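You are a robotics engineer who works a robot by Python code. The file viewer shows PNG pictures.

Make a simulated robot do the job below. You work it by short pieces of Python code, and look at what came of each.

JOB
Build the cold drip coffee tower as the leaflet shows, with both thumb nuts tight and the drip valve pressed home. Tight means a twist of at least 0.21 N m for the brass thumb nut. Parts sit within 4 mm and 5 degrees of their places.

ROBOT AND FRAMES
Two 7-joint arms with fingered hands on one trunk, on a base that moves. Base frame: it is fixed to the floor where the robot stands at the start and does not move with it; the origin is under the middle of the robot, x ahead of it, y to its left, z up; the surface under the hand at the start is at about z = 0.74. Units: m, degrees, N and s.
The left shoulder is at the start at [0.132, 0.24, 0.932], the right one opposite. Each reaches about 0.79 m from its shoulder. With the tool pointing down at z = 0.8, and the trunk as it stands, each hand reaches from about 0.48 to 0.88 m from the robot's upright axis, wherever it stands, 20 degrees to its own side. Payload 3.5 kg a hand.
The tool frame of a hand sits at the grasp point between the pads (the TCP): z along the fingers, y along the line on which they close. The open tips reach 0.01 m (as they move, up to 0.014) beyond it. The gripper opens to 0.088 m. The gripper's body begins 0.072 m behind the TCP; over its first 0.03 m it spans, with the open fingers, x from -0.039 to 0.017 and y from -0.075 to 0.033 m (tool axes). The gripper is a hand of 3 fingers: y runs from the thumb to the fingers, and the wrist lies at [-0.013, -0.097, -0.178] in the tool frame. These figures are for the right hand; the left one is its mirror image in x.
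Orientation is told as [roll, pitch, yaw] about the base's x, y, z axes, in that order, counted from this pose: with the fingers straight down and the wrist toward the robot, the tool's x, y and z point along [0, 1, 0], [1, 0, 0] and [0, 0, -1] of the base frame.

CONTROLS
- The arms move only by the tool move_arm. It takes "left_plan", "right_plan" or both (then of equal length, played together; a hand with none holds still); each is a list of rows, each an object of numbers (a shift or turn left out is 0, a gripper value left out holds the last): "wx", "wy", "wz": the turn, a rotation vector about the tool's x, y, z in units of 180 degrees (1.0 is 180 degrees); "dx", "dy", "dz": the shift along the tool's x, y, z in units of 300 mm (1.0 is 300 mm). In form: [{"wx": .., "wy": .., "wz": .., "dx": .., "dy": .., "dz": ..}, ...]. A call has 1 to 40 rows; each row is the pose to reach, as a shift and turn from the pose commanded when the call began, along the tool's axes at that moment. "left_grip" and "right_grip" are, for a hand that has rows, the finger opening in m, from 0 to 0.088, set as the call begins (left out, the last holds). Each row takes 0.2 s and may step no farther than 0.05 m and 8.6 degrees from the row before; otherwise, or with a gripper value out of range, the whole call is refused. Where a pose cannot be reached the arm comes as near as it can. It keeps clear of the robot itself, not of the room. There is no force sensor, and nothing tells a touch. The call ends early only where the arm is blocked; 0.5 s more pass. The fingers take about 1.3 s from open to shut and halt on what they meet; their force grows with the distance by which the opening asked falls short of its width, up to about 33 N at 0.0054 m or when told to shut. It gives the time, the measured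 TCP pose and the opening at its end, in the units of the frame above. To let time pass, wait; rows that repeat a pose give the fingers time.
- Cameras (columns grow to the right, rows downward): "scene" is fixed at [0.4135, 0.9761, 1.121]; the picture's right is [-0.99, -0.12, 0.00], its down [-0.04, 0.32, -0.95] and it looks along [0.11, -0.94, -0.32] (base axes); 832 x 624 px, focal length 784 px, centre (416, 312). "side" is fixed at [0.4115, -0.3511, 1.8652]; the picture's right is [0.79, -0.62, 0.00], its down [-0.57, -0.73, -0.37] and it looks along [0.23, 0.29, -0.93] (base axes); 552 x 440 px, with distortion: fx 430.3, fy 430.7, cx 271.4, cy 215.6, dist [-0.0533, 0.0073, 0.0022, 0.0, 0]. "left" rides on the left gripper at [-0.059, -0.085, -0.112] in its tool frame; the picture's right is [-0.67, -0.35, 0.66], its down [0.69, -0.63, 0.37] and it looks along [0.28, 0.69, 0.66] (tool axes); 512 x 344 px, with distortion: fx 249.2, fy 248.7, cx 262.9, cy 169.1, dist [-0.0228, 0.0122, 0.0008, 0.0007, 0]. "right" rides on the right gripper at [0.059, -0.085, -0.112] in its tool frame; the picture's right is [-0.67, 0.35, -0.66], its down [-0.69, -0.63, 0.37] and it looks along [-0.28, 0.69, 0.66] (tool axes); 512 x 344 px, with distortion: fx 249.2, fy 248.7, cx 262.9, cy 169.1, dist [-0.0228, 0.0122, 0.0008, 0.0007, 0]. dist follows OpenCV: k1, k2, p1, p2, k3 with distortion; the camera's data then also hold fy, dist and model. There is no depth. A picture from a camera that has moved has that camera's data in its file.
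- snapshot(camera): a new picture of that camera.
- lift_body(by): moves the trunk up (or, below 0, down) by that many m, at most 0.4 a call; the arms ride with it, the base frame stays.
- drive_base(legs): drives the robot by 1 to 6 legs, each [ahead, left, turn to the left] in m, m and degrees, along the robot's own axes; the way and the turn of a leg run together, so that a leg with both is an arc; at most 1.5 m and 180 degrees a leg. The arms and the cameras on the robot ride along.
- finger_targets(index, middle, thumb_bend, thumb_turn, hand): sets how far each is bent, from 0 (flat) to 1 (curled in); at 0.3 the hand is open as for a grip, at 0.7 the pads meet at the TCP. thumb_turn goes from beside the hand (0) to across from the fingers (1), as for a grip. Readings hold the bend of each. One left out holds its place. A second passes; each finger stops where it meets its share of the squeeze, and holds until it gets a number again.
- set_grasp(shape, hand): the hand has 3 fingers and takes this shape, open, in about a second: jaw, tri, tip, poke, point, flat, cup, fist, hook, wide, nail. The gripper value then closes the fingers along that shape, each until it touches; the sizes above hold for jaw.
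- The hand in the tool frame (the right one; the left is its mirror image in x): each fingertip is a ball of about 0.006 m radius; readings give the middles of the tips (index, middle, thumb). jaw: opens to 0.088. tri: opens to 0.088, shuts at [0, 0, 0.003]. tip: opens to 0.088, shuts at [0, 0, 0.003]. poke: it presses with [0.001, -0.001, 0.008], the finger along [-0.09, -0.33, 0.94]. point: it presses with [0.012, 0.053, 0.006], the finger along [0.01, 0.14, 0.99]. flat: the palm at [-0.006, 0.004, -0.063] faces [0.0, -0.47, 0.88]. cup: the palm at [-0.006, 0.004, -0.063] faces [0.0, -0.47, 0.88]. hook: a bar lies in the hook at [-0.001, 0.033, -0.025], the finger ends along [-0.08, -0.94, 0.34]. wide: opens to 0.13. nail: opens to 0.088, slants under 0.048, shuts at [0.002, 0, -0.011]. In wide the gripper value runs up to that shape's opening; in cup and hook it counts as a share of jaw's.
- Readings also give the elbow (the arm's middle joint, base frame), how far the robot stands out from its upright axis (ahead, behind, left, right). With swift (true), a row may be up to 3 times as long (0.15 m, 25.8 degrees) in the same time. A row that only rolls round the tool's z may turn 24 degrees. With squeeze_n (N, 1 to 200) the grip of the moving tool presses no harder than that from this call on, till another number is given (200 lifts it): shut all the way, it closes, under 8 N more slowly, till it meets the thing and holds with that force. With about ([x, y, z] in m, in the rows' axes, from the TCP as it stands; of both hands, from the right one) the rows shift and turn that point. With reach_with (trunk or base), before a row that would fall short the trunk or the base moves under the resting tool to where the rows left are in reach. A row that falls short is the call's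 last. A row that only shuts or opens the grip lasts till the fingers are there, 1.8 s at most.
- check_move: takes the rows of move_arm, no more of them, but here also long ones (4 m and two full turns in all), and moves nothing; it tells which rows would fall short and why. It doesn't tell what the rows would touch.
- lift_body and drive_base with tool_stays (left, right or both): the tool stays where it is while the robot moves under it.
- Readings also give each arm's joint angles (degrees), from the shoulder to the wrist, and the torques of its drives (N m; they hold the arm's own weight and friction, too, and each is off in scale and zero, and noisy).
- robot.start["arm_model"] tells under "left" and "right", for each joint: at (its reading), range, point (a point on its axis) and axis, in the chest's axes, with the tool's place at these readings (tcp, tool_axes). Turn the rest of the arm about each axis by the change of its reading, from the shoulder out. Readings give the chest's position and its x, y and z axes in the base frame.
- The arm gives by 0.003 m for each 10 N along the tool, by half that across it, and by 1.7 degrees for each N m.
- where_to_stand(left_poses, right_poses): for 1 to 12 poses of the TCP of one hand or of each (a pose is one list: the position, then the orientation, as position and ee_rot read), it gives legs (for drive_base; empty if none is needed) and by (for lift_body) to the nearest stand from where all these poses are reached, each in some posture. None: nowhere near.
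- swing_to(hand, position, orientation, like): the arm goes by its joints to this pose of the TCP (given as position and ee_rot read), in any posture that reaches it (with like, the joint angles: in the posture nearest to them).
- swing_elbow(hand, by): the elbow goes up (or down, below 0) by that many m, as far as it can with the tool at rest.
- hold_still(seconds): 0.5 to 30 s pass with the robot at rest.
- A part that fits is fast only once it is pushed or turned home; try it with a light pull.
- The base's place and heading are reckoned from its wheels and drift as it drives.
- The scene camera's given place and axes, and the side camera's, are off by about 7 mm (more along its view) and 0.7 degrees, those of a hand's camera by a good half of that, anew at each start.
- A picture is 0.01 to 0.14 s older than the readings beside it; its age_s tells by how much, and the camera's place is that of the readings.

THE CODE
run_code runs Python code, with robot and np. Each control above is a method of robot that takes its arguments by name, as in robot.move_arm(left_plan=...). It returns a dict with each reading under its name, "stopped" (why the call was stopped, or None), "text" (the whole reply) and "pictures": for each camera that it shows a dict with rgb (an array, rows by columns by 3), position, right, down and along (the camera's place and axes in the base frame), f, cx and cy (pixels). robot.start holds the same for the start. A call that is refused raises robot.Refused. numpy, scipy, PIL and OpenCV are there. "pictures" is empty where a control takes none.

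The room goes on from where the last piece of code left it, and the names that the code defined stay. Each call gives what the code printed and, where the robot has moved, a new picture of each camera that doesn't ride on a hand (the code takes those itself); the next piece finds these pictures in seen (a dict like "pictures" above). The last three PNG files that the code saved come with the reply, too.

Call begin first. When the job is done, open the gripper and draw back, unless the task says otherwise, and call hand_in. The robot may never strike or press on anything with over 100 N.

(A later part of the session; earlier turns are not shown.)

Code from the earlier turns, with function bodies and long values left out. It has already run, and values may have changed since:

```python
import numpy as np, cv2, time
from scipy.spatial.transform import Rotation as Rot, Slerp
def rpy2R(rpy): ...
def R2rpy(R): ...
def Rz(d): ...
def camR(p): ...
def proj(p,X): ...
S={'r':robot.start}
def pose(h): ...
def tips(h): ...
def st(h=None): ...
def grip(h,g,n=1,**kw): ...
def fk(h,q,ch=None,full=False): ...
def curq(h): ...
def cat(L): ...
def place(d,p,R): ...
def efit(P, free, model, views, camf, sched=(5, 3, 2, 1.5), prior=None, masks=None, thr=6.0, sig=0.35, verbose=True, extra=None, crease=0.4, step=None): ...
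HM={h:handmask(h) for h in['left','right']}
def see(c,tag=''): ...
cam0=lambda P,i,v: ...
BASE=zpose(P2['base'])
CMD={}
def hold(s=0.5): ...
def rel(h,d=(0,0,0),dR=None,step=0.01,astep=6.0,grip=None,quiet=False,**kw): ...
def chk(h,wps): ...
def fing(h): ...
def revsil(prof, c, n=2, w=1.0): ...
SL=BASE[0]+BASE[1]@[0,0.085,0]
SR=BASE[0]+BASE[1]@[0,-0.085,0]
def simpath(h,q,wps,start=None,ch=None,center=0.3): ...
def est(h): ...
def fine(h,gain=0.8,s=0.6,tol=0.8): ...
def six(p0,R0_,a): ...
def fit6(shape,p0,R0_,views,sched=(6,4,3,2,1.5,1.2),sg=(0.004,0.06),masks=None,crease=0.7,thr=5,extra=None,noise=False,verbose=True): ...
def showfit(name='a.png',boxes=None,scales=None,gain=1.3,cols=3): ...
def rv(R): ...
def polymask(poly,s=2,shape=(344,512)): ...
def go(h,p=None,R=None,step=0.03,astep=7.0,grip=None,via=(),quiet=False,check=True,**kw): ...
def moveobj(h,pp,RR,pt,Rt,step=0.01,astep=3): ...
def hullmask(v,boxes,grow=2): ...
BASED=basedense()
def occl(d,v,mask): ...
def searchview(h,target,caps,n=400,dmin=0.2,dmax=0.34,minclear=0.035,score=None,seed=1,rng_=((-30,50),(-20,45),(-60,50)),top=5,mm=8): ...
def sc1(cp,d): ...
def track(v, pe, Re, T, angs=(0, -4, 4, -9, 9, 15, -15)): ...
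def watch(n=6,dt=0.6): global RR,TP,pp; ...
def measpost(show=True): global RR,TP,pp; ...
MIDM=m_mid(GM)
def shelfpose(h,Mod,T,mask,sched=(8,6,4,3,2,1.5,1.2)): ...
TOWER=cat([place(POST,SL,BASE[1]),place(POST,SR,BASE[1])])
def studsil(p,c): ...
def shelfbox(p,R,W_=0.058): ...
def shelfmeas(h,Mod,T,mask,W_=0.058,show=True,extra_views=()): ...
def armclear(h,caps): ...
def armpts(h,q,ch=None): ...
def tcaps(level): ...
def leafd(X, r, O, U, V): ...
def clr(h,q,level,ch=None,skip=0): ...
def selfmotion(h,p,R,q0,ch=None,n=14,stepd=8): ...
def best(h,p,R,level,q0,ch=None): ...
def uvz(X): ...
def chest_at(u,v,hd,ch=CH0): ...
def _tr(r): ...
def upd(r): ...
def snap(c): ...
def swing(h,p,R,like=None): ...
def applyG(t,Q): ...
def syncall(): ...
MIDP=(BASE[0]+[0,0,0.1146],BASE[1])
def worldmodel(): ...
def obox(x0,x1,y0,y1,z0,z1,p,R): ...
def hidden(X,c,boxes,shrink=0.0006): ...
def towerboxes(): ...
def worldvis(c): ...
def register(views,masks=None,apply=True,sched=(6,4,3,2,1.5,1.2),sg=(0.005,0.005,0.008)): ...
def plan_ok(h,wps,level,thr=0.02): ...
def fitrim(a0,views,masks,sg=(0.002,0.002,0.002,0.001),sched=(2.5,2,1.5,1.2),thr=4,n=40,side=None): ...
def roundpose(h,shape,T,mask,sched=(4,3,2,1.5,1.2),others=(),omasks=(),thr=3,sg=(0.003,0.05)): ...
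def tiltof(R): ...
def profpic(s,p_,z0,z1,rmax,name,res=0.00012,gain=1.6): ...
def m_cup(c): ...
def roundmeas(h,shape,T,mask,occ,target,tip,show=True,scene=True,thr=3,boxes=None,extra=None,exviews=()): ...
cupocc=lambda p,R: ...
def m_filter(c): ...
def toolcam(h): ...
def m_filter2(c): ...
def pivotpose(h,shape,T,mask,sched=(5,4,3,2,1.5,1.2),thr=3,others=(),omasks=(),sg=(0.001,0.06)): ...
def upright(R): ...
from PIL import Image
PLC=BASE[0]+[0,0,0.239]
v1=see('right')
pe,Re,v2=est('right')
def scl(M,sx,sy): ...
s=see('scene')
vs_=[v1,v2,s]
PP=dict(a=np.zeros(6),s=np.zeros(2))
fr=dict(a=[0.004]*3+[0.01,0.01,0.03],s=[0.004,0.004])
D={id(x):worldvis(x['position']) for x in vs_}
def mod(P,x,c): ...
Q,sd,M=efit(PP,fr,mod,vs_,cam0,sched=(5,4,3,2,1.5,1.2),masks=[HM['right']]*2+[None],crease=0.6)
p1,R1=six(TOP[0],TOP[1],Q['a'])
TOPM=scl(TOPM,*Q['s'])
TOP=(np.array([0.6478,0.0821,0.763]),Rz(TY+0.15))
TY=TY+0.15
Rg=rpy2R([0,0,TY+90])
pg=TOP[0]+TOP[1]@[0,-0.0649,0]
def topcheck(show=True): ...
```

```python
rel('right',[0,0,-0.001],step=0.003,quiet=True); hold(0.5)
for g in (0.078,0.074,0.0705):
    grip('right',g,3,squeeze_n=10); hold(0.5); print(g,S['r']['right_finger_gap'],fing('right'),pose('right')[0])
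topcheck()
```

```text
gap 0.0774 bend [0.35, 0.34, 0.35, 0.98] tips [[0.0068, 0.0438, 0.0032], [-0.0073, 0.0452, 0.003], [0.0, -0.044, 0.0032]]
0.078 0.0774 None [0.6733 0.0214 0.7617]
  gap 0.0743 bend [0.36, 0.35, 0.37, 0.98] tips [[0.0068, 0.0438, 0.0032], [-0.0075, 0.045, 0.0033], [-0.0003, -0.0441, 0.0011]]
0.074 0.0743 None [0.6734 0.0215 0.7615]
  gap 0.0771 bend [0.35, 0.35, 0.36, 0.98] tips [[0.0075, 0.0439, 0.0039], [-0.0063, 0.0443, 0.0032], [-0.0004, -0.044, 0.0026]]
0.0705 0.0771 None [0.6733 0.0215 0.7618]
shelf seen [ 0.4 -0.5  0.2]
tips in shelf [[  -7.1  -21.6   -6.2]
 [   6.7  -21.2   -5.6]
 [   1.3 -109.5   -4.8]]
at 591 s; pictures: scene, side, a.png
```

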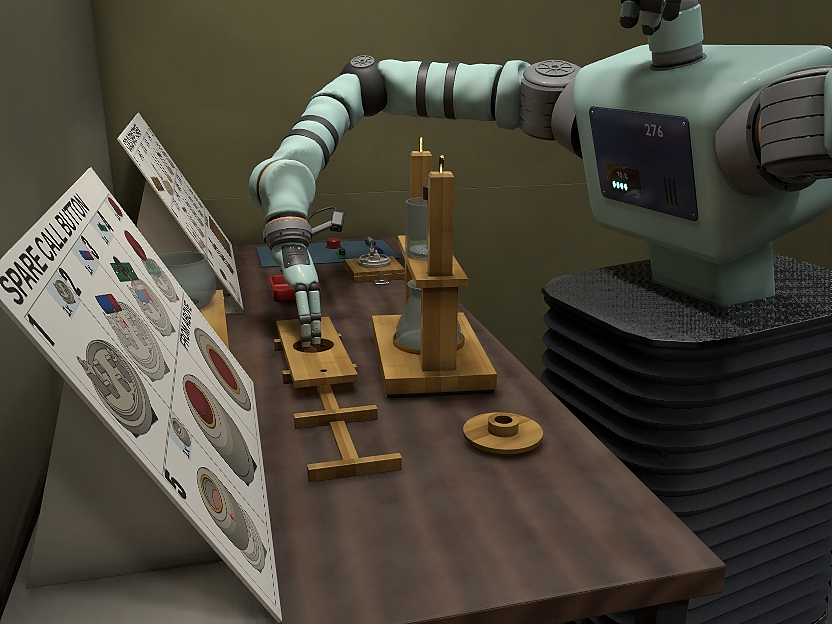

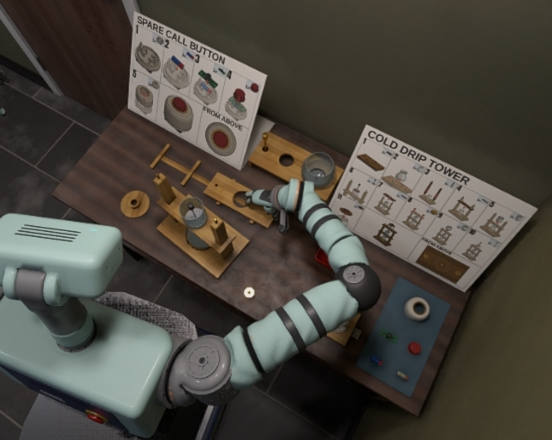

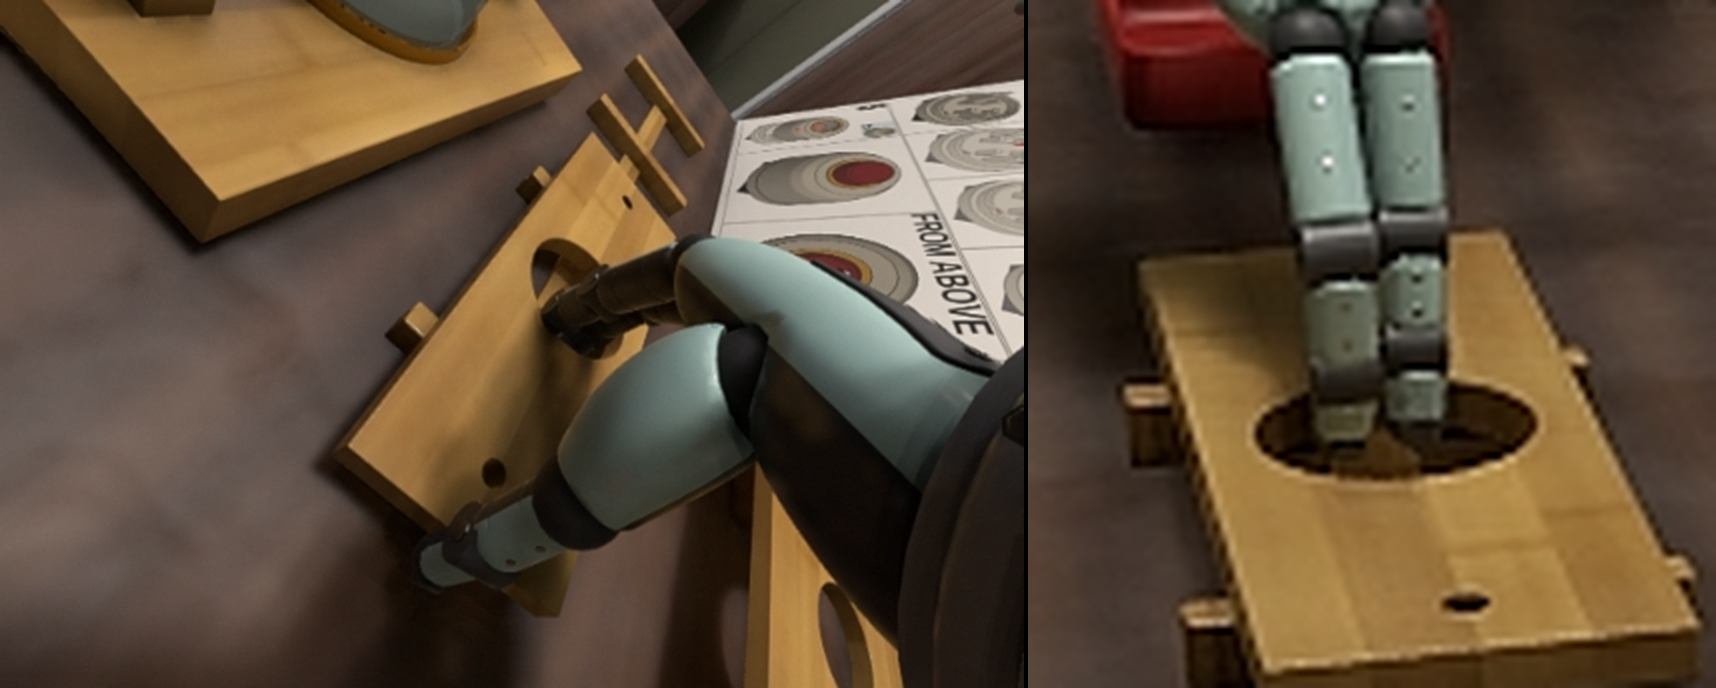

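```python
pe,Re,v=est('right'); p_,R_=fit6(TOPM,TOP[0],TOP[1],[v],masks=[HM['right']],sched=(4,3,2,1.5,1.2),sg=[0.003]*3+[0.005,0.005,0.01],verbose=False)
TT=(Re.T@(p_-pe),Re.T@R_); print(TT[0]*1000)
MRt=polymask([(512,344),(512,172),(480,165),(400,120),(345,112),(300,126),(266,148),(270,178),(300,182),(276,215),(262,238),(200,272),(200,300),(225,305),(300,280),(375,235),(440,300),(450,344)]) if True else None
rel('right',[0,0,0.012],step=0.002); hold(0.5)
def topmeas(show=True,target=None):
    global TT
    pe,Re,v=est('right'); s=see('scene')
    p_,R_=fit6(TOPM,pe+Re@TT[0],Re@TT[1],[v,s],masks=[MRt,None],sched=(8,6,4,3,2,1.5,1.2),verbose=False)
    TT=(Re.T@(p_-pe),Re.T@R_); print('pos',np.round(p_,4),'rot',rv(R_),'inhand',np.round(TT[0]*1000,1),rv(TT[1]@Rg.T@TOP[1]) if False else '', 'gap',S['r']['right_finger_gap'])
    if show:
        u=proj(s,p_)[0]; showfit(boxes=[(0,0,512,344),(u[0]-60,u[1]-55,u[0]+60,u[1]+65)],scales=[2,5.7],cols=2)
    return p_,R_
print(MRt.shape,MRt.dtype,MRt[10,10],HM['right'][10,10])
p_,R_=topmeas()
```

```text
[ 0.3294 65.5173 -2.3537]
(344, 512) bool False False
pos [0.6476 0.0826 0.7727] rot [-0.9  -0.97 22.5 ] inhand [ 1.8 65.  -3.3]  gap 0.0748
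at 593 s; pictures: scene, side, a.png
```

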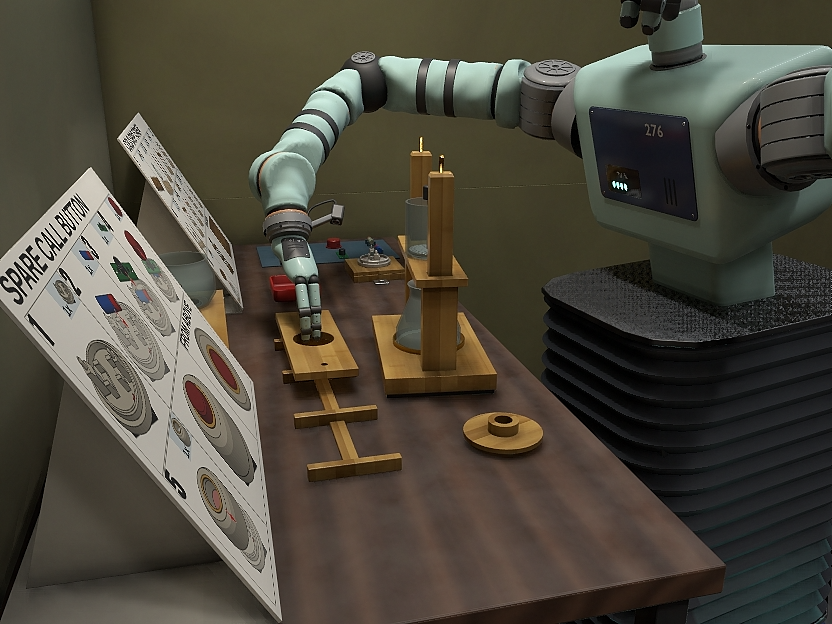

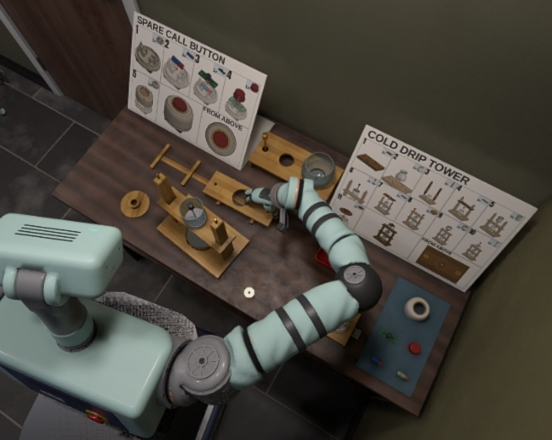

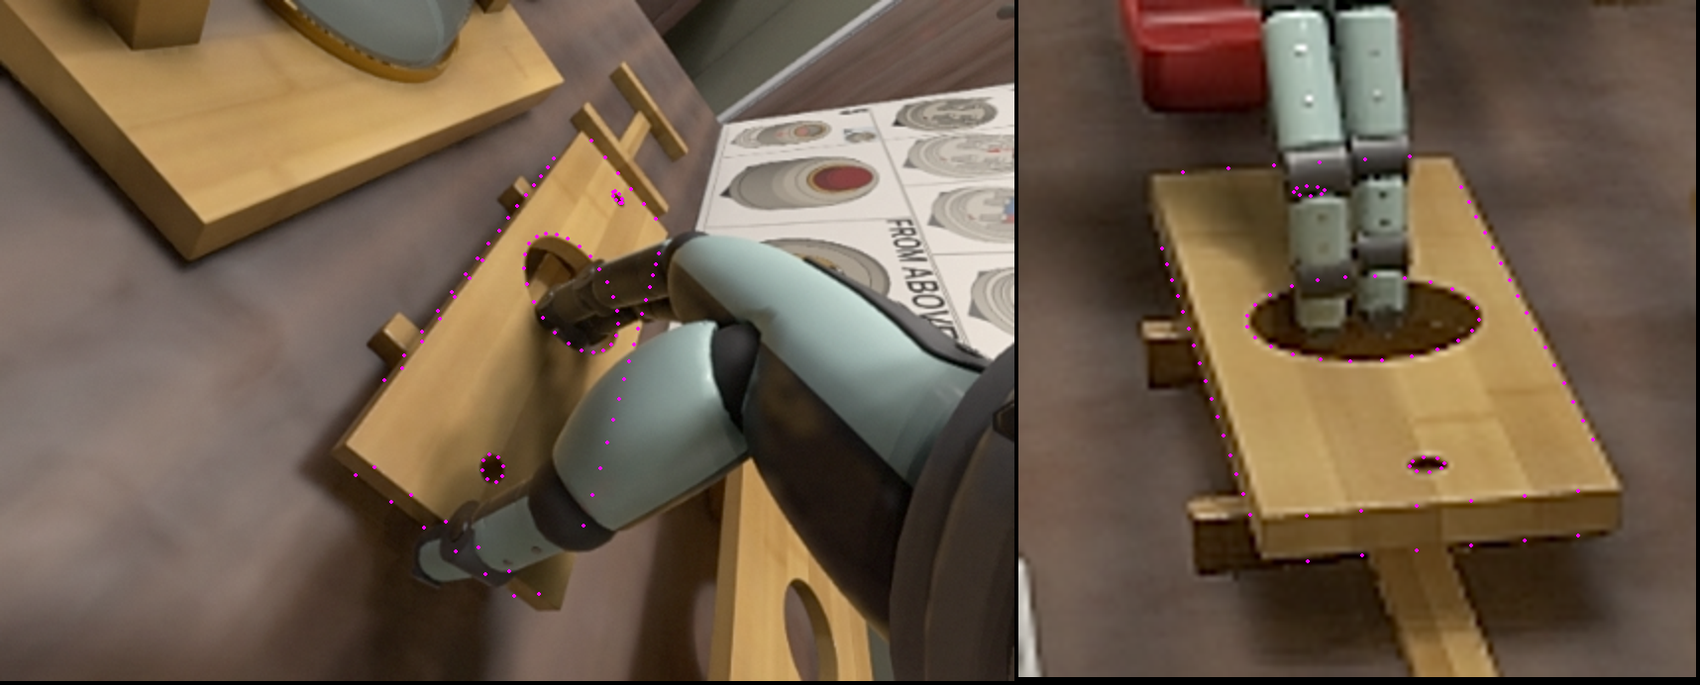

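```python
for k in range(5):
    hold(1.0); p_,R_=topmeas(show=False); fing('right')
```

```text
pos [0.6478 0.0825 0.7728] rot [-0.72 -1.28 22.22] inhand [ 1.7 64.9 -3.5]  gap 0.0758
  gap 0.0758 bend [0.36, 0.35, 0.36, 0.98] tips [[0.0068, 0.0444, 0.0024], [-0.0063, 0.0443, 0.0032], [-0.0004, -0.0439, 0.0033]]
pos [0.6477 0.0827 0.7727] rot [-0.66 -0.86 21.9 ] inhand [ 1.7 65.  -3.4]  gap 0.0759
  gap 0.0759 bend [0.36, 0.35, 0.36, 0.97] tips [[0.0068, 0.0444, 0.0024], [-0.0063, 0.0443, 0.0032], [0.0012, -0.0442, 0.0036]]
pos [0.6477 0.0828 0.7727] rot [-0.84 -0.47 22.14] inhand [ 1.7 65.1 -3.4]  gap 0.0747
  gap 0.0747 bend [0.36, 0.35, 0.37, 0.98] tips [[0.0072, 0.043, 0.0021], [-0.0063, 0.0443, 0.0032], [-0.0005, -0.0434, 0.002]]
pos [0.6476 0.0828 0.7727] rot [-0.86 -0.4  22.19] inhand [ 1.7 65.1 -3.4]  gap 0.0746
  gap 0.0746 bend [0.36, 0.35, 0.37, 0.98] tips [[0.0072, 0.043, 0.0021], [-0.0063, 0.0443, 0.0032], [-0.0005, -0.0434, 0.002]]
pos [0.6477 0.0828 0.7727] rot [-0.87 -0.32 22.18] inhand [ 1.8 65.1 -3.4]  gap 0.0746
  gap 0.0746 bend [0.36, 0.35, 0.37, 0.98] tips [[0.0072, 0.043, 0.0021], [-0.0063, 0.0443, 0.0032], [-0.0005, -0.0434, 0.002]]
at 598 s; pictures: scene, side
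```

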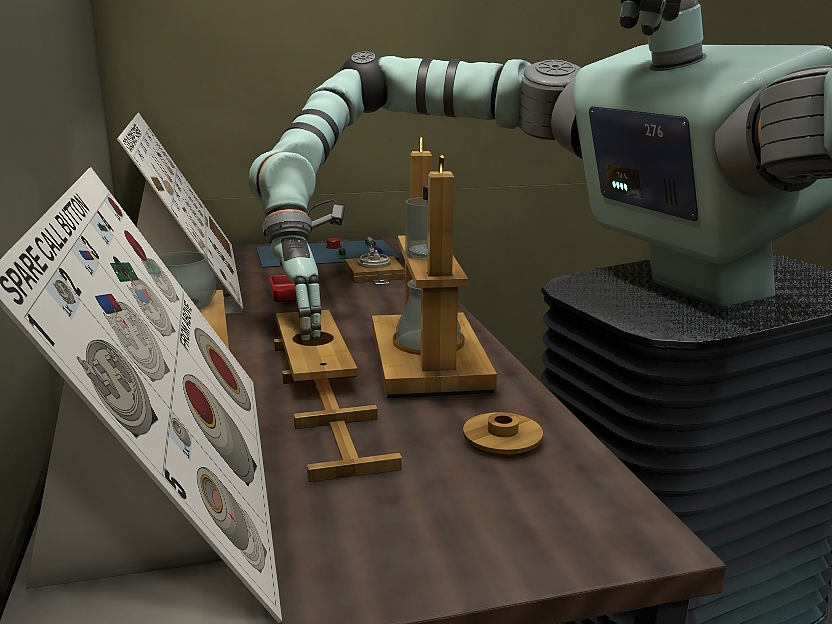

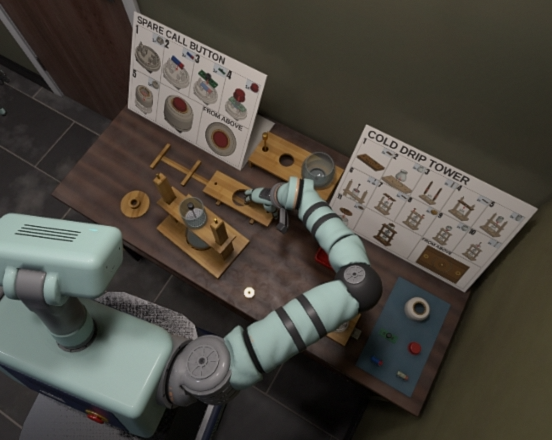

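```python
pc,Rc=CMD['right']
up=pc.copy(); up[2]=1.06
pt=PLC+[0,0,0.045]
dR=BASE[1]@R_.T; Pt=pt+dR@(pc-p_); Rt=dR@Rc
print(Pt,R2rpy(Rt))
wps=[(up,Rc),(Pt+[0,0,0.01],Rt),(Pt,Rt),(Pt-[0,0,0.045],Rt)]
for x in simpath('right',curq('right'),wps): print(x, np.round(clr('right',np.array(x[0],float),1),3), np.round(fk('right',np.array(x[0],float),None,True)[2][3],2))
t=chk('right',wps); print(t)
if 'every row' in t:
    go('right',pc+[0,0,0.03],Rc,step=0.006); go('right',up,Rc,step=0.015); hold(0.5); topmeas()
```

```text
[ 0.518  -0.0026  1.0484] [  0.1535  -0.9125 102.9132]
([122, 74, -84, 87, -69, 85, 116], np.float64(0.0)) [0.133 0.219] [ 0.62 -0.33  1.17]
([128, 84, -77, 125, -74, 68, 161], np.float64(0.0)) [0.025 0.342] [ 0.59 -0.38  1.19]
([126, 85, -77, 126, -75, 67, 162], np.float64(0.0)) [0.02  0.333] [ 0.59 -0.38  1.18]
([121, 85, -79, 131, -80, 60, 166], np.float64(0.0)) [-0.     0.312] [ 0.6  -0.38  1.17]
every row is in reach
right fingertips at the last pose, as now bent (base frame): [[0.5, 0.037, 1.002], [0.513, 0.041, 1.002], [0.526, -0.047, 1.002]]
pos [0.6486 0.0826 1.0617] rot [-0.63 -0.92 21.39] inhand [-0.1 65.2 -2.7]  gap 0.0746
at 603 s; pictures: scene, side, a.png
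```

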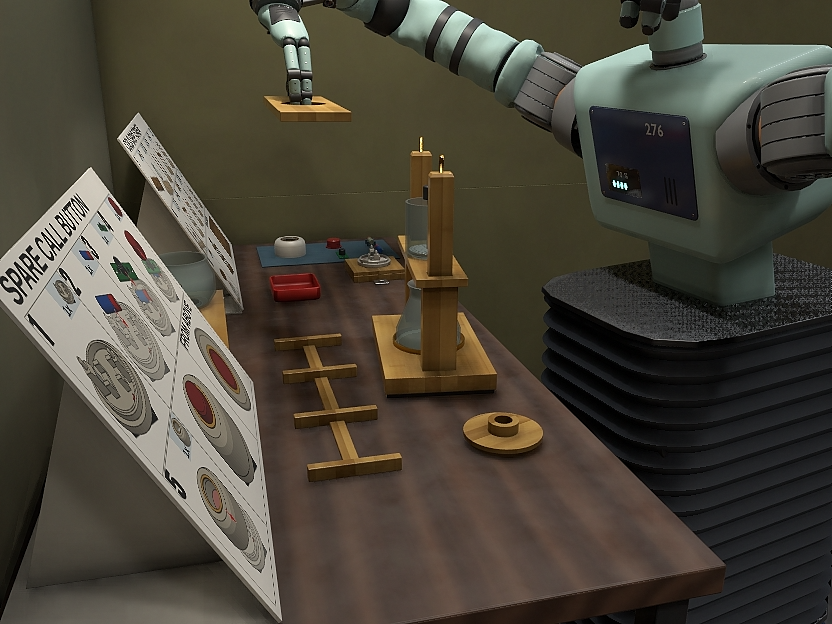

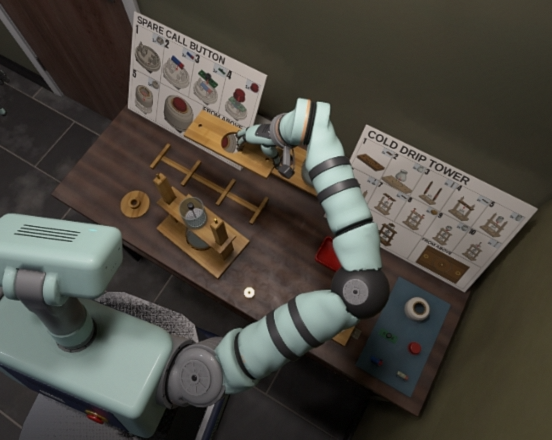

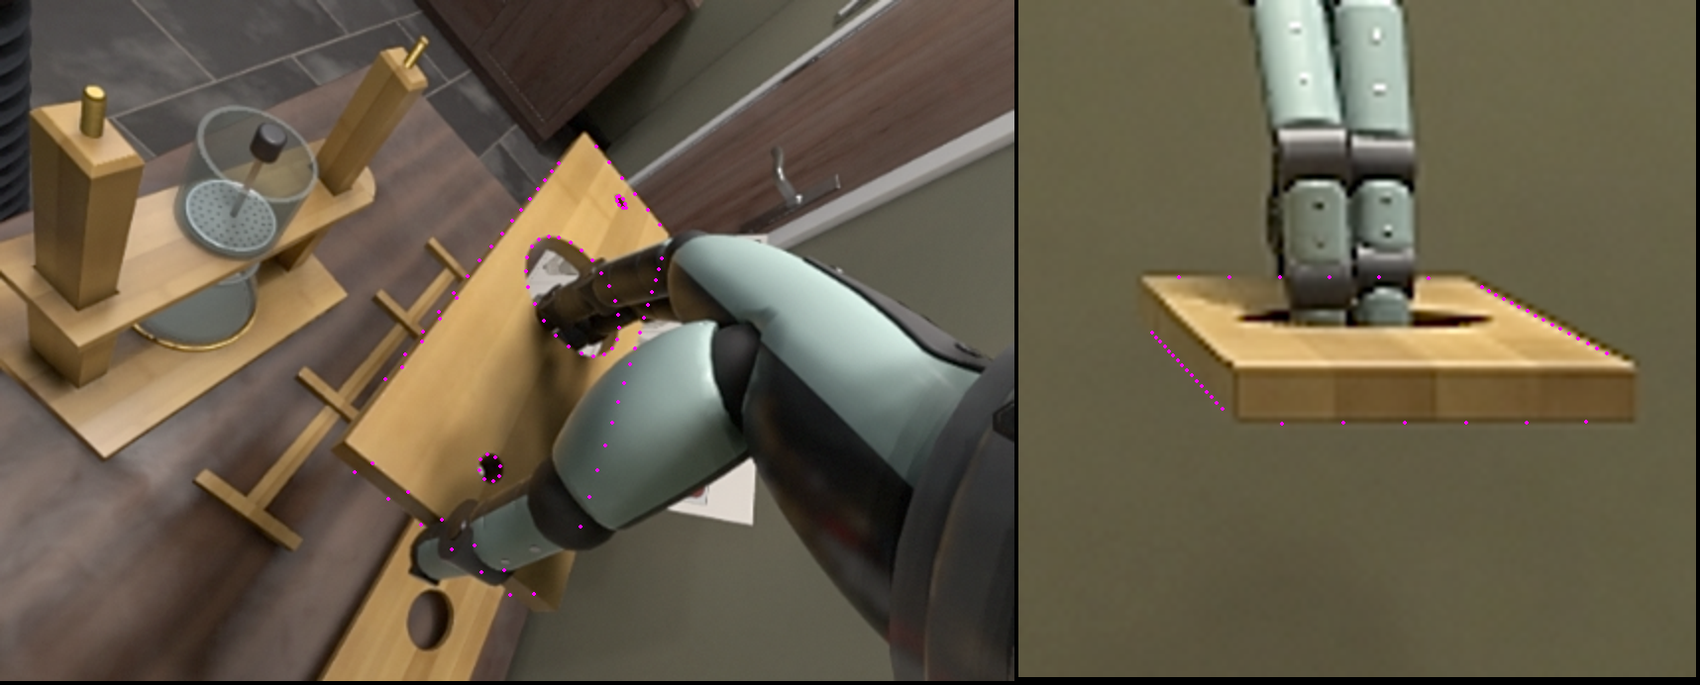

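```python
va=see('right'); sa=see('scene')
tl=np.r_[SL[:2],1.0147]; tr=np.r_[SR[:2],1.0147]
ims=[]
for v,P,hw in [(va,tr,22),(va,tl,14),(sa,tr,14),(sa,tl,14)]:
    u=proj(v,P-[0,0,0.009])[0]; box=(int(u[0]-hw),int(u[1]-hw),int(u[0]+hw),int(u[1]+hw)); sc=440/(2*hw)
    im=Image.fromarray(v['rgb']).crop(box).resize((440,440),Image.BICUBIC)
    from PIL import ImageDraw
    d=ImageDraw.Draw(im)
    for z in(0,-0.006,-0.012,-0.0185):
        x=(proj(v,P+[0,0,z])[0]+0.5-np.array(box[:2]))*sc; d.ellipse([x[0]-2,x[1]-2,x[0]+2,x[1]+2],fill='magenta')
    ims.append(im)
W=Image.new('RGB',(1772,440))
for i,im in enumerate(ims): W.paste(im,(444*i,0))
W.save('a.png')
```

```text
at 603 s; pictures: a.png
```

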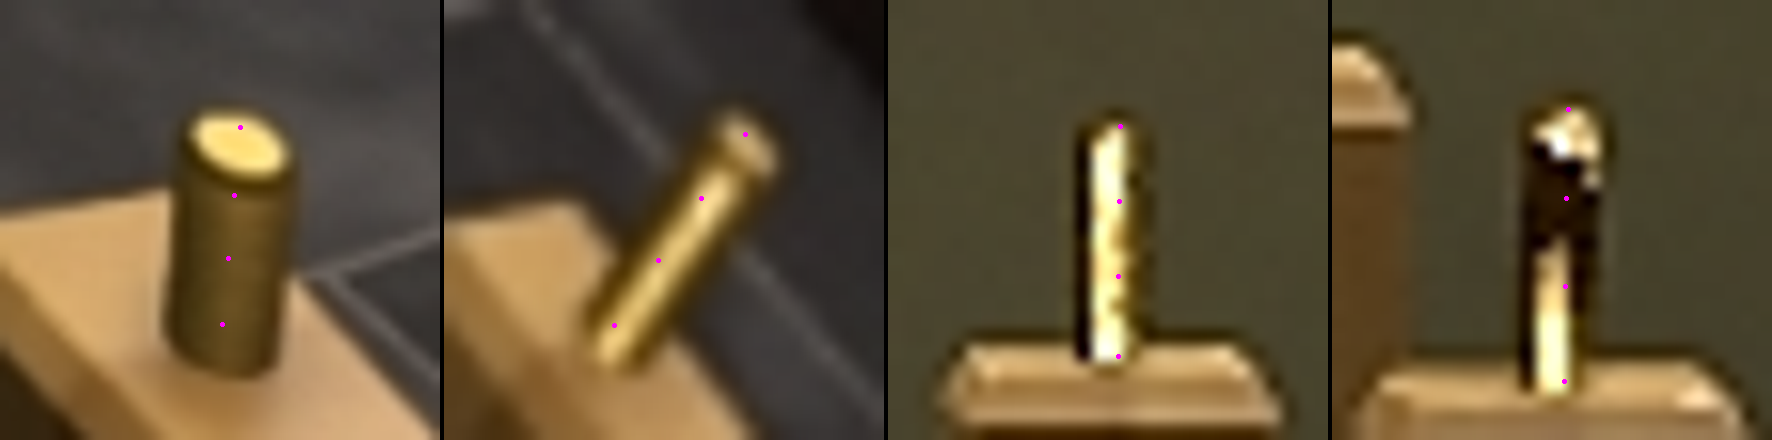

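```python
p_,R_=topmeas(False)
pc,Rc=CMD['right']; dR=BASE[1]@R_.T; pt=PLC+[0,0,0.05]; Pt=pt+dR@(pc-p_); Rt=dR@Rc
go('right',Pt,Rt,step=0.012,astep=3); hold(0.5)
rel('right',(0,0,-0.02),step=0.005); hold(0.6)
STUDS=[np.r_[SL[:2],0],np.r_[SR[:2],0]]
def studm(c):
    L=[]
    for b in STUDS:
        L.append(place(revsil([(0.0027,0.9985),(0.0027,1.0125)],c-b,n=5),b,np.eye(3)))
    return cat(L)
def topfit(show=True,lv=None):
    global TT
    pe,Re,v=est('right'); s=see('scene')
    p_,R_=fit6(TOPM,pe+Re@TT[0],Re@TT[1],[v],masks=[MRt],sched=(5,4,3,2,1.5),verbose=False,sg=[0.003]*3+[0.02]*3)
    vs_=[v,s]+([lv] if lv is not None else []); ms=[MRt,None]+([HM['left']] if lv is not None else [])
    PP=dict(a=np.zeros(6)); fr=dict(a=[0.003]*3+[0.03]*3); D={}
    for i,x in enumerate(vs_):
        PP[f'n#{i}']=np.zeros(6); fr[f'n#{i}']=[0.0015]*3+[0.002]*3 if x['h'] in('left','right') else [0.0005]*3+[0.0005]*3
        d=cat([TOWER,place(BASED,*BASE),place(MIDM,*MIDP),studm(x['position'])]); d['w']=d['w']*~hidden(d['X'],x['position'],towerboxes())
        D[id(x)]=occl(d,x,hullmask(x,shelfbox(p_,R_,0.073),2))
    def mod(P,x,c):
        p,R=six(p_,R_,P['a']); return cat([place(TOPM,p,R),D[id(x)]])
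    Q,sd,M=efit(PP,fr,mod,vs_,cam0,sched=(4,3,2.5,2,1.5,1.2),masks=ms,verbose=False,crease=0.6); S['fit']=dict(Q=Q,sd=sd,mod=mod,views=vs_)
    p,R=six(p_,R_,Q['a']); corr=camR(v)@Q['n#0'][:3]; TT=(Re.T@(p-corr-pe),Re.T@R)
    loc=lambda y: np.round(BASE[1].T@(p+R@[0,y,0]-PLC)*1000-[0,y*1000,0],1)
    print('holeL',loc(.085),'holeR',loc(-.085),'rot',rv(BASE[1].T@R),'corr',np.round(corr*1000,1),'inhand',np.round(TT[0]*1000,1),'sd',np.round(sd['a'][:3]*1000,1))
    if show:
        u=proj(s,p)[0]; showfit(boxes=[(0,0,512,344),(u[0]-50,u[1]-35,u[0]+55,u[1]+70)]+([(0,0,512,344)] if lv is not None else []),scales=[2,6.5,2],cols=2)
    return p,R
p_,R_=topfit(); st('right')
```

```text
pos [0.6486 0.0826 1.0618] rot [-0.63 -0.93 21.37] inhand [-0.1 65.2 -2.7]  gap 0.0746
holeL [-1.6  0.9 31.8] holeR [ 0.1  0.9 31.2] rot [ 0.21 -2.23  0.56] corr [-2.3  1.1 -0. ] inhand [ 0.1 65.5 -2.3] sd [0.3 0.5 0.3]
right p [0.519, -0.0006, 1.0351] rpy [1.2, -0.6, 103.969] gap 0.0766 tri bend [0.35, 0.35, 0.36, 0.98] 
   q [132.4, 85.1, -87.5, 127.5, -71.1, 61.0, 159.7] tq [9.08, 0.37, 5.25, -2.71, 0.1, -0.33, 0.06] elb [0.584, -0.382, 1.2]
   t 608.6 base [0.1182, -0.1296, 31.6] chest [0.1691, -0.102, 1.045]
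at 609 s; pictures: scene, side, a.png
```

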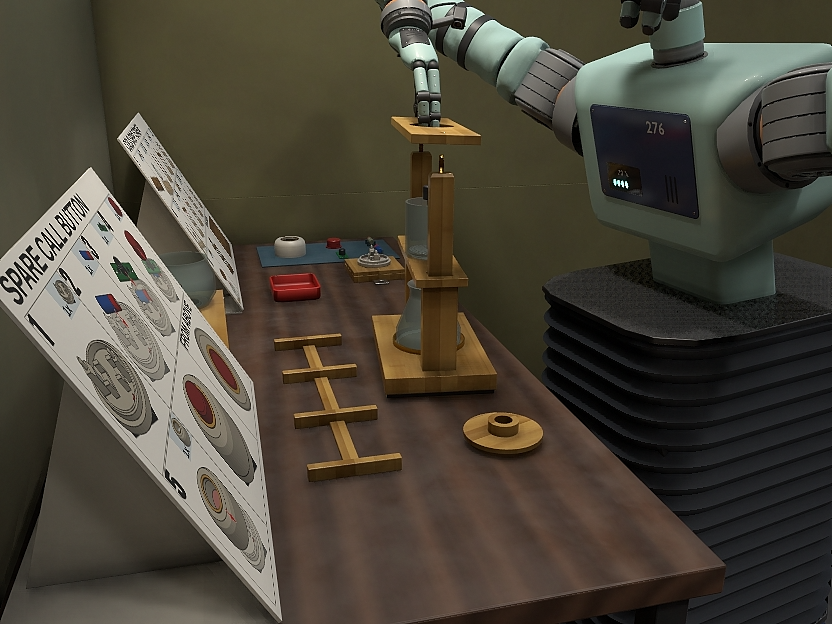

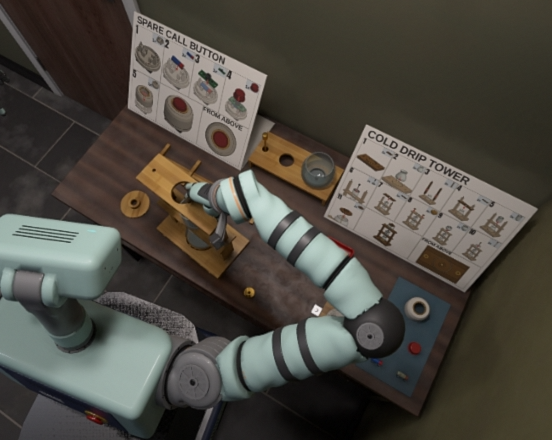

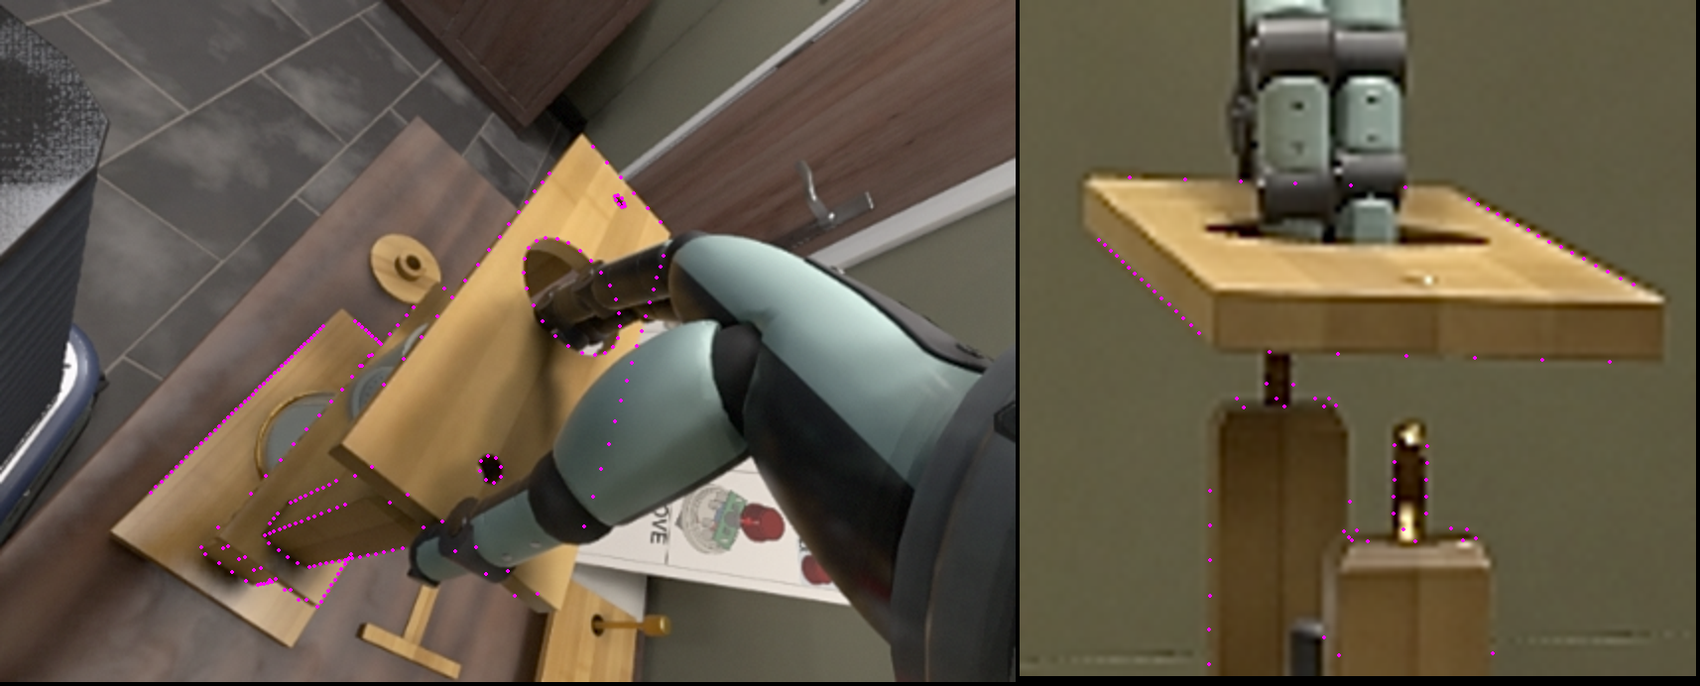

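```python
moveobj('right',p_,R_,PLC+[0,0,0.025],BASE[1],step=0.004,astep=1); hold(0.7)
p_,R_=topfit(False)
moveobj('right',p_,R_,PLC+[0,0,0.0215],BASE[1],step=0.003,astep=1); hold(0.7)
p_,R_=topfit(); st('right')
```

```text
holeL [-0.2  0.8 24.8] holeR [-0.1  0.8 24.6] rot [ 0.08 -0.08  0.02] corr [-1.1  0.5  0.1] inhand [-0.1 66.  -2. ] sd [0.3 0.4 0.3]
holeL [ 2.5 -0.3 20.5] holeR [-0.3 -0.3 21.3] rot [-0.26  2.73 -0.95] corr [-1.7  1.1 -1.1] inhand [-0.8 65.7 -2.3] sd [0.3 0.5 0.2]
right p [0.5193, -0.0022, 1.0249] rpy [3.2, -0.4, 103.469] gap 0.0754 tri bend [0.36, 0.35, 0.37, 0.97] 
   q [130.6, 85.2, -87.9, 127.6, -70.3, 60.2, 159.7] tq [8.85, 0.38, 4.98, -2.44, 0.11, -0.3, 0.06] elb [0.586, -0.383, 1.198]
   t 611.9 base [0.1182, -0.1296, 31.6] chest [0.1691, -0.102, 1.045]
at 612 s; pictures: scene, side, a.png
```

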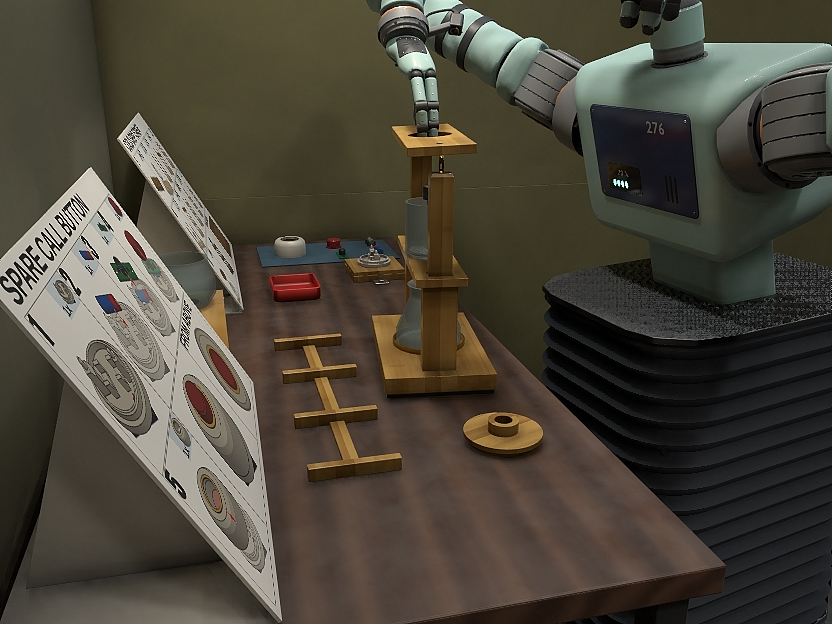

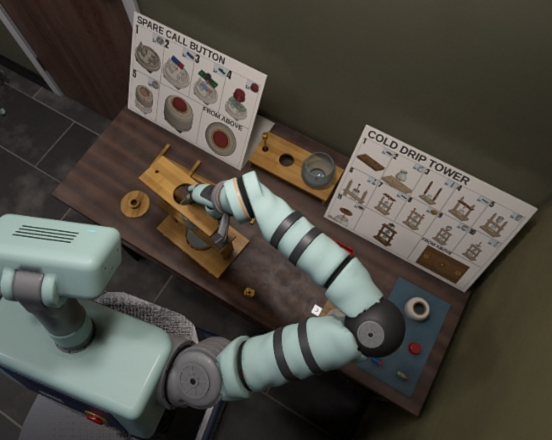

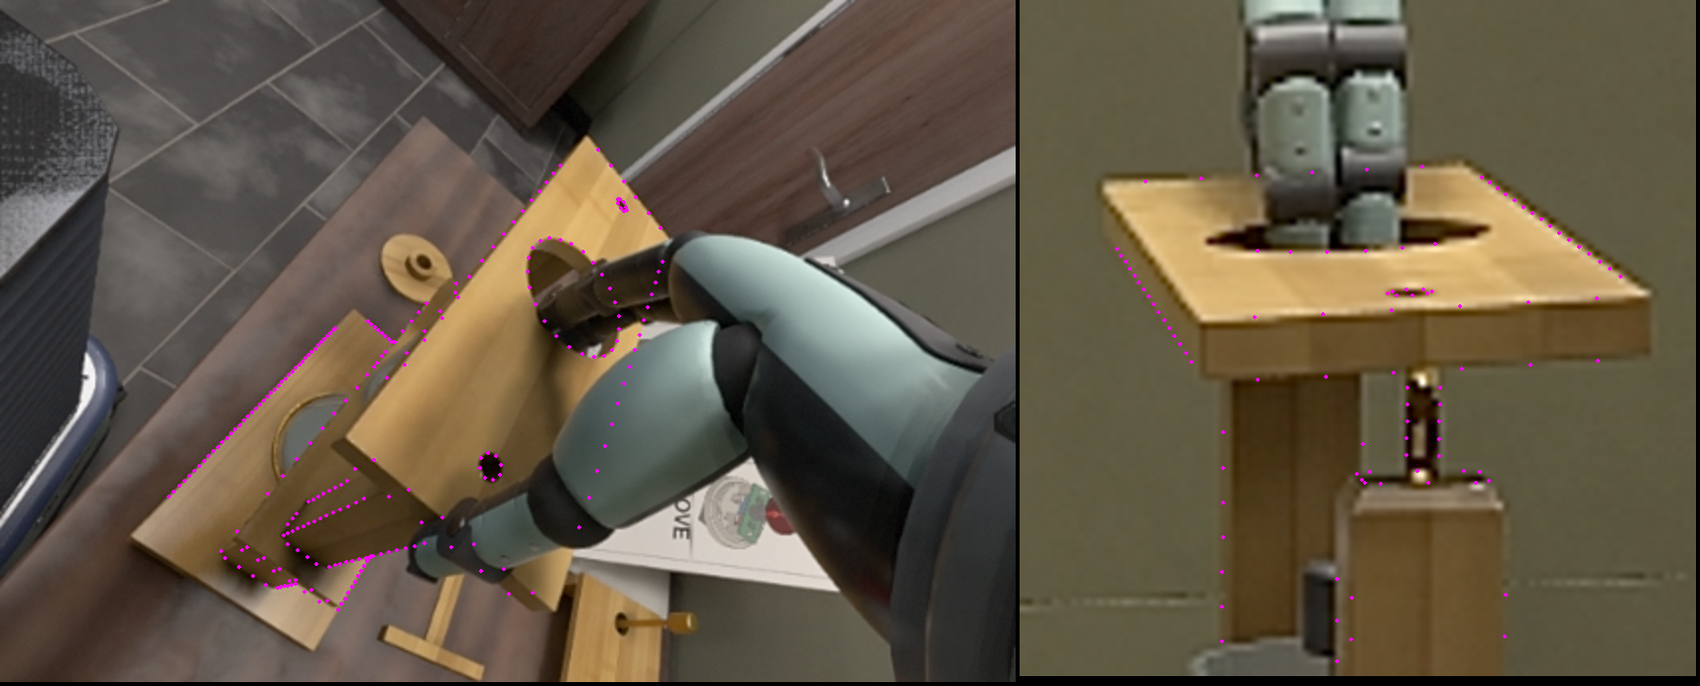

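```python
for k in range(6):
    hold(0.6); p_,R_=topfit(False); fing('right')
```

```text
holeL [ 1.4 -0.6 20.2] holeR [ 0.3 -0.6 21.5] rot [-0.41  2.66 -0.41] corr [-1.7  1.  -1.2] inhand [-0.6 65.5 -2.4] sd [0.2 0.4 0.2]
  gap 0.0746 bend [0.36, 0.35, 0.38, 0.98] tips [[0.0066, 0.0437, 0.0029], [-0.0066, 0.0445, 0.0041], [-0.0004, -0.0443, 0.0024]]
holeL [ 1.2 -0.7 20.2] holeR [ 0.3 -0.7 21.5] rot [-0.43  2.56 -0.32] corr [-1.8  0.9 -1.2] inhand [-0.5 65.5 -2.3] sd [0.2 0.5 0.2]
  gap 0.0748 bend [0.36, 0.35, 0.38, 0.98] tips [[0.0066, 0.0437, 0.0029], [-0.0066, 0.0445, 0.0041], [-0.0004, -0.0443, 0.0024]]
holeL [ 1.2 -0.7 20.2] holeR [ 0.4 -0.7 21.5] rot [-0.44  2.62 -0.3 ] corr [-1.7  1.  -1.2] inhand [-0.5 65.4 -2.4] sd [0.2 0.5 0.2]
  gap 0.0748 bend [0.36, 0.35, 0.38, 0.98] tips [[0.0066, 0.0437, 0.0029], [-0.0066, 0.0445, 0.0041], [-0.0004, -0.0443, 0.0024]]
holeL [ 1.2 -0.7 20.2] holeR [ 0.3 -0.7 21.5] rot [-0.45  2.58 -0.33] corr [-1.8  0.9 -1.2] inhand [-0.5 65.5 -2.3] sd [0.2 0.4 0.2]
  gap 0.0748 bend [0.36, 0.35, 0.38, 0.98] tips [[0.0066, 0.0437, 0.0029], [-0.0066, 0.0445, 0.0041], [-0.0004, -0.0443, 0.0024]]
holeL [-0.1 -0.5 20.6] holeR [ 1.  -0.5 21.3] rot [-0.25  2.62  0.36] corr [-1.7  1.2 -1.3] inhand [-0.1 65.4 -2.5] sd [0.3 0.5 0.2]
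  gap 0.0762 bend [0.36, 0.35, 0.36, 0.98] tips [[0.0073, 0.0436, 0.0031], [-0.0066, 0.0445, 0.0041], [-0.0006, -0.044, 0.0021]]
holeL [-0.2 -0.5 20.6] holeR [ 1.  -0.5 21.1] rot [-0.18  2.72  0.38] corr [-1.7  1.1 -1.3] inhand [-0.1 65.5 -2.5] sd [0.3 0.5 0.2]
  gap 0.0765 bend [0.36, 0.35, 0.36, 0.98] tips [[0.0073, 0.0436, 0.0031], [-0.0066, 0.0445, 0.0041], [-0.0003, -0.0443, 0.003]]
at 615 s; pictures: scene, side
```

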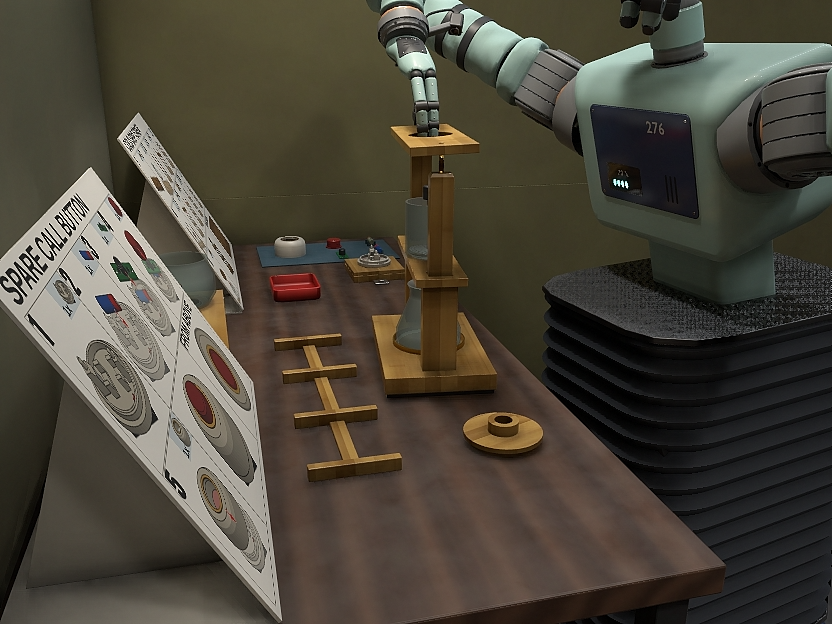

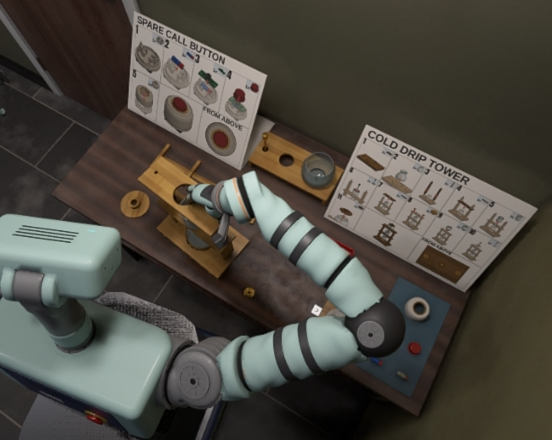

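```python
Rl=Rot.from_rotvec(0.8*Rot.from_matrix(BASE[1]@R_.T).as_rotvec()).as_matrix()@R_
moveobj('right',p_,R_,PLC+[0,0,0.021],Rl,step=0.003,astep=1); hold(0.7)
p_,R_=topfit(False)
def holeerr(p,R): return np.array([ (BASE[1].T@(p+R@[0,y,-0.01]-PLC))[:2]*1000-[0,y*1000] for y in(.085,-.085)])
for k in range(3):
    e=holeerr(p_,R_); print(np.round(e,1))
    if np.linalg.norm(e,axis=1).max()<0.95: break
    m=BASE[1]@np.r_[e.mean(0),0]/1000; dyaw=np.degrees((e[0,0]-e[1,0])/170)
    moveobj('right',p_,R_,p_-0.7*m,Rz(0.6*dyaw)@R_,step=0.003,astep=1); hold(0.6); p_,R_=topfit(False)
rel('right',(0,0,-0.005),step=0.002,quiet=True); hold(0.6)
p_,R_=topfit(); st('right')
```

```text
holeL [ 1.6  0.7 21.3] holeR [-1.1  0.7 20.6] rot [ 0.22 -1.38 -0.93] corr [-1.5  0.6 -0. ] inhand [-0.4 66.  -1.2] sd [0.2 0.5 0.3]
[[ 1.9  0.7]
 [-0.8  0.8]]
holeL [-1.5  0.4 20.3] holeR [-0.5  0.4 21.9] rot [-0.56 -2.11  0.33] corr [-1.   2.1 -0.3] inhand [ 0.1 65.8 -1.5] sd [0.2 0.4 0.3]
[[-1.1  0.3]
 [-0.2  0.3]]
holeL [-0.5 -0.7 19.8] holeR [-0.  -0.7 21.1] rot [-0.44 -2.18  0.18] corr [-0.3  1.7 -0.6] inhand [-0.3 65.8 -1.4] sd [0.2 0.5 0.3]
[[-0.1 -0.8]
 [ 0.4 -0.8]]
holeL [-0.9 -0.7 15.4] holeR [-0.7 -0.7 16.4] rot [-0.35 -2.29  0.09] corr [-2.5  0.9 -0. ] inhand [-0.3 65.6 -1.2] sd [0.2 0.5 0.3]
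right p [0.5189, -0.0021, 1.021] rpy [1.3, -0.6, 103.569] gap 0.0772 tri bend [0.35, 0.35, 0.36, 0.98] 
   q [130.7, 85.6, -88.0, 129.3, -72.8, 58.9, 161.4] tq [8.85, 0.31, 5.18, -2.54, 0.09, -0.31, 0.07] elb [0.588, -0.386, 1.193]
   t 620.8 base [0.1182, -0.1296, 31.6] chest [0.1691, -0.102, 1.045]
at 621 s; pictures: scene, side, a.png
```

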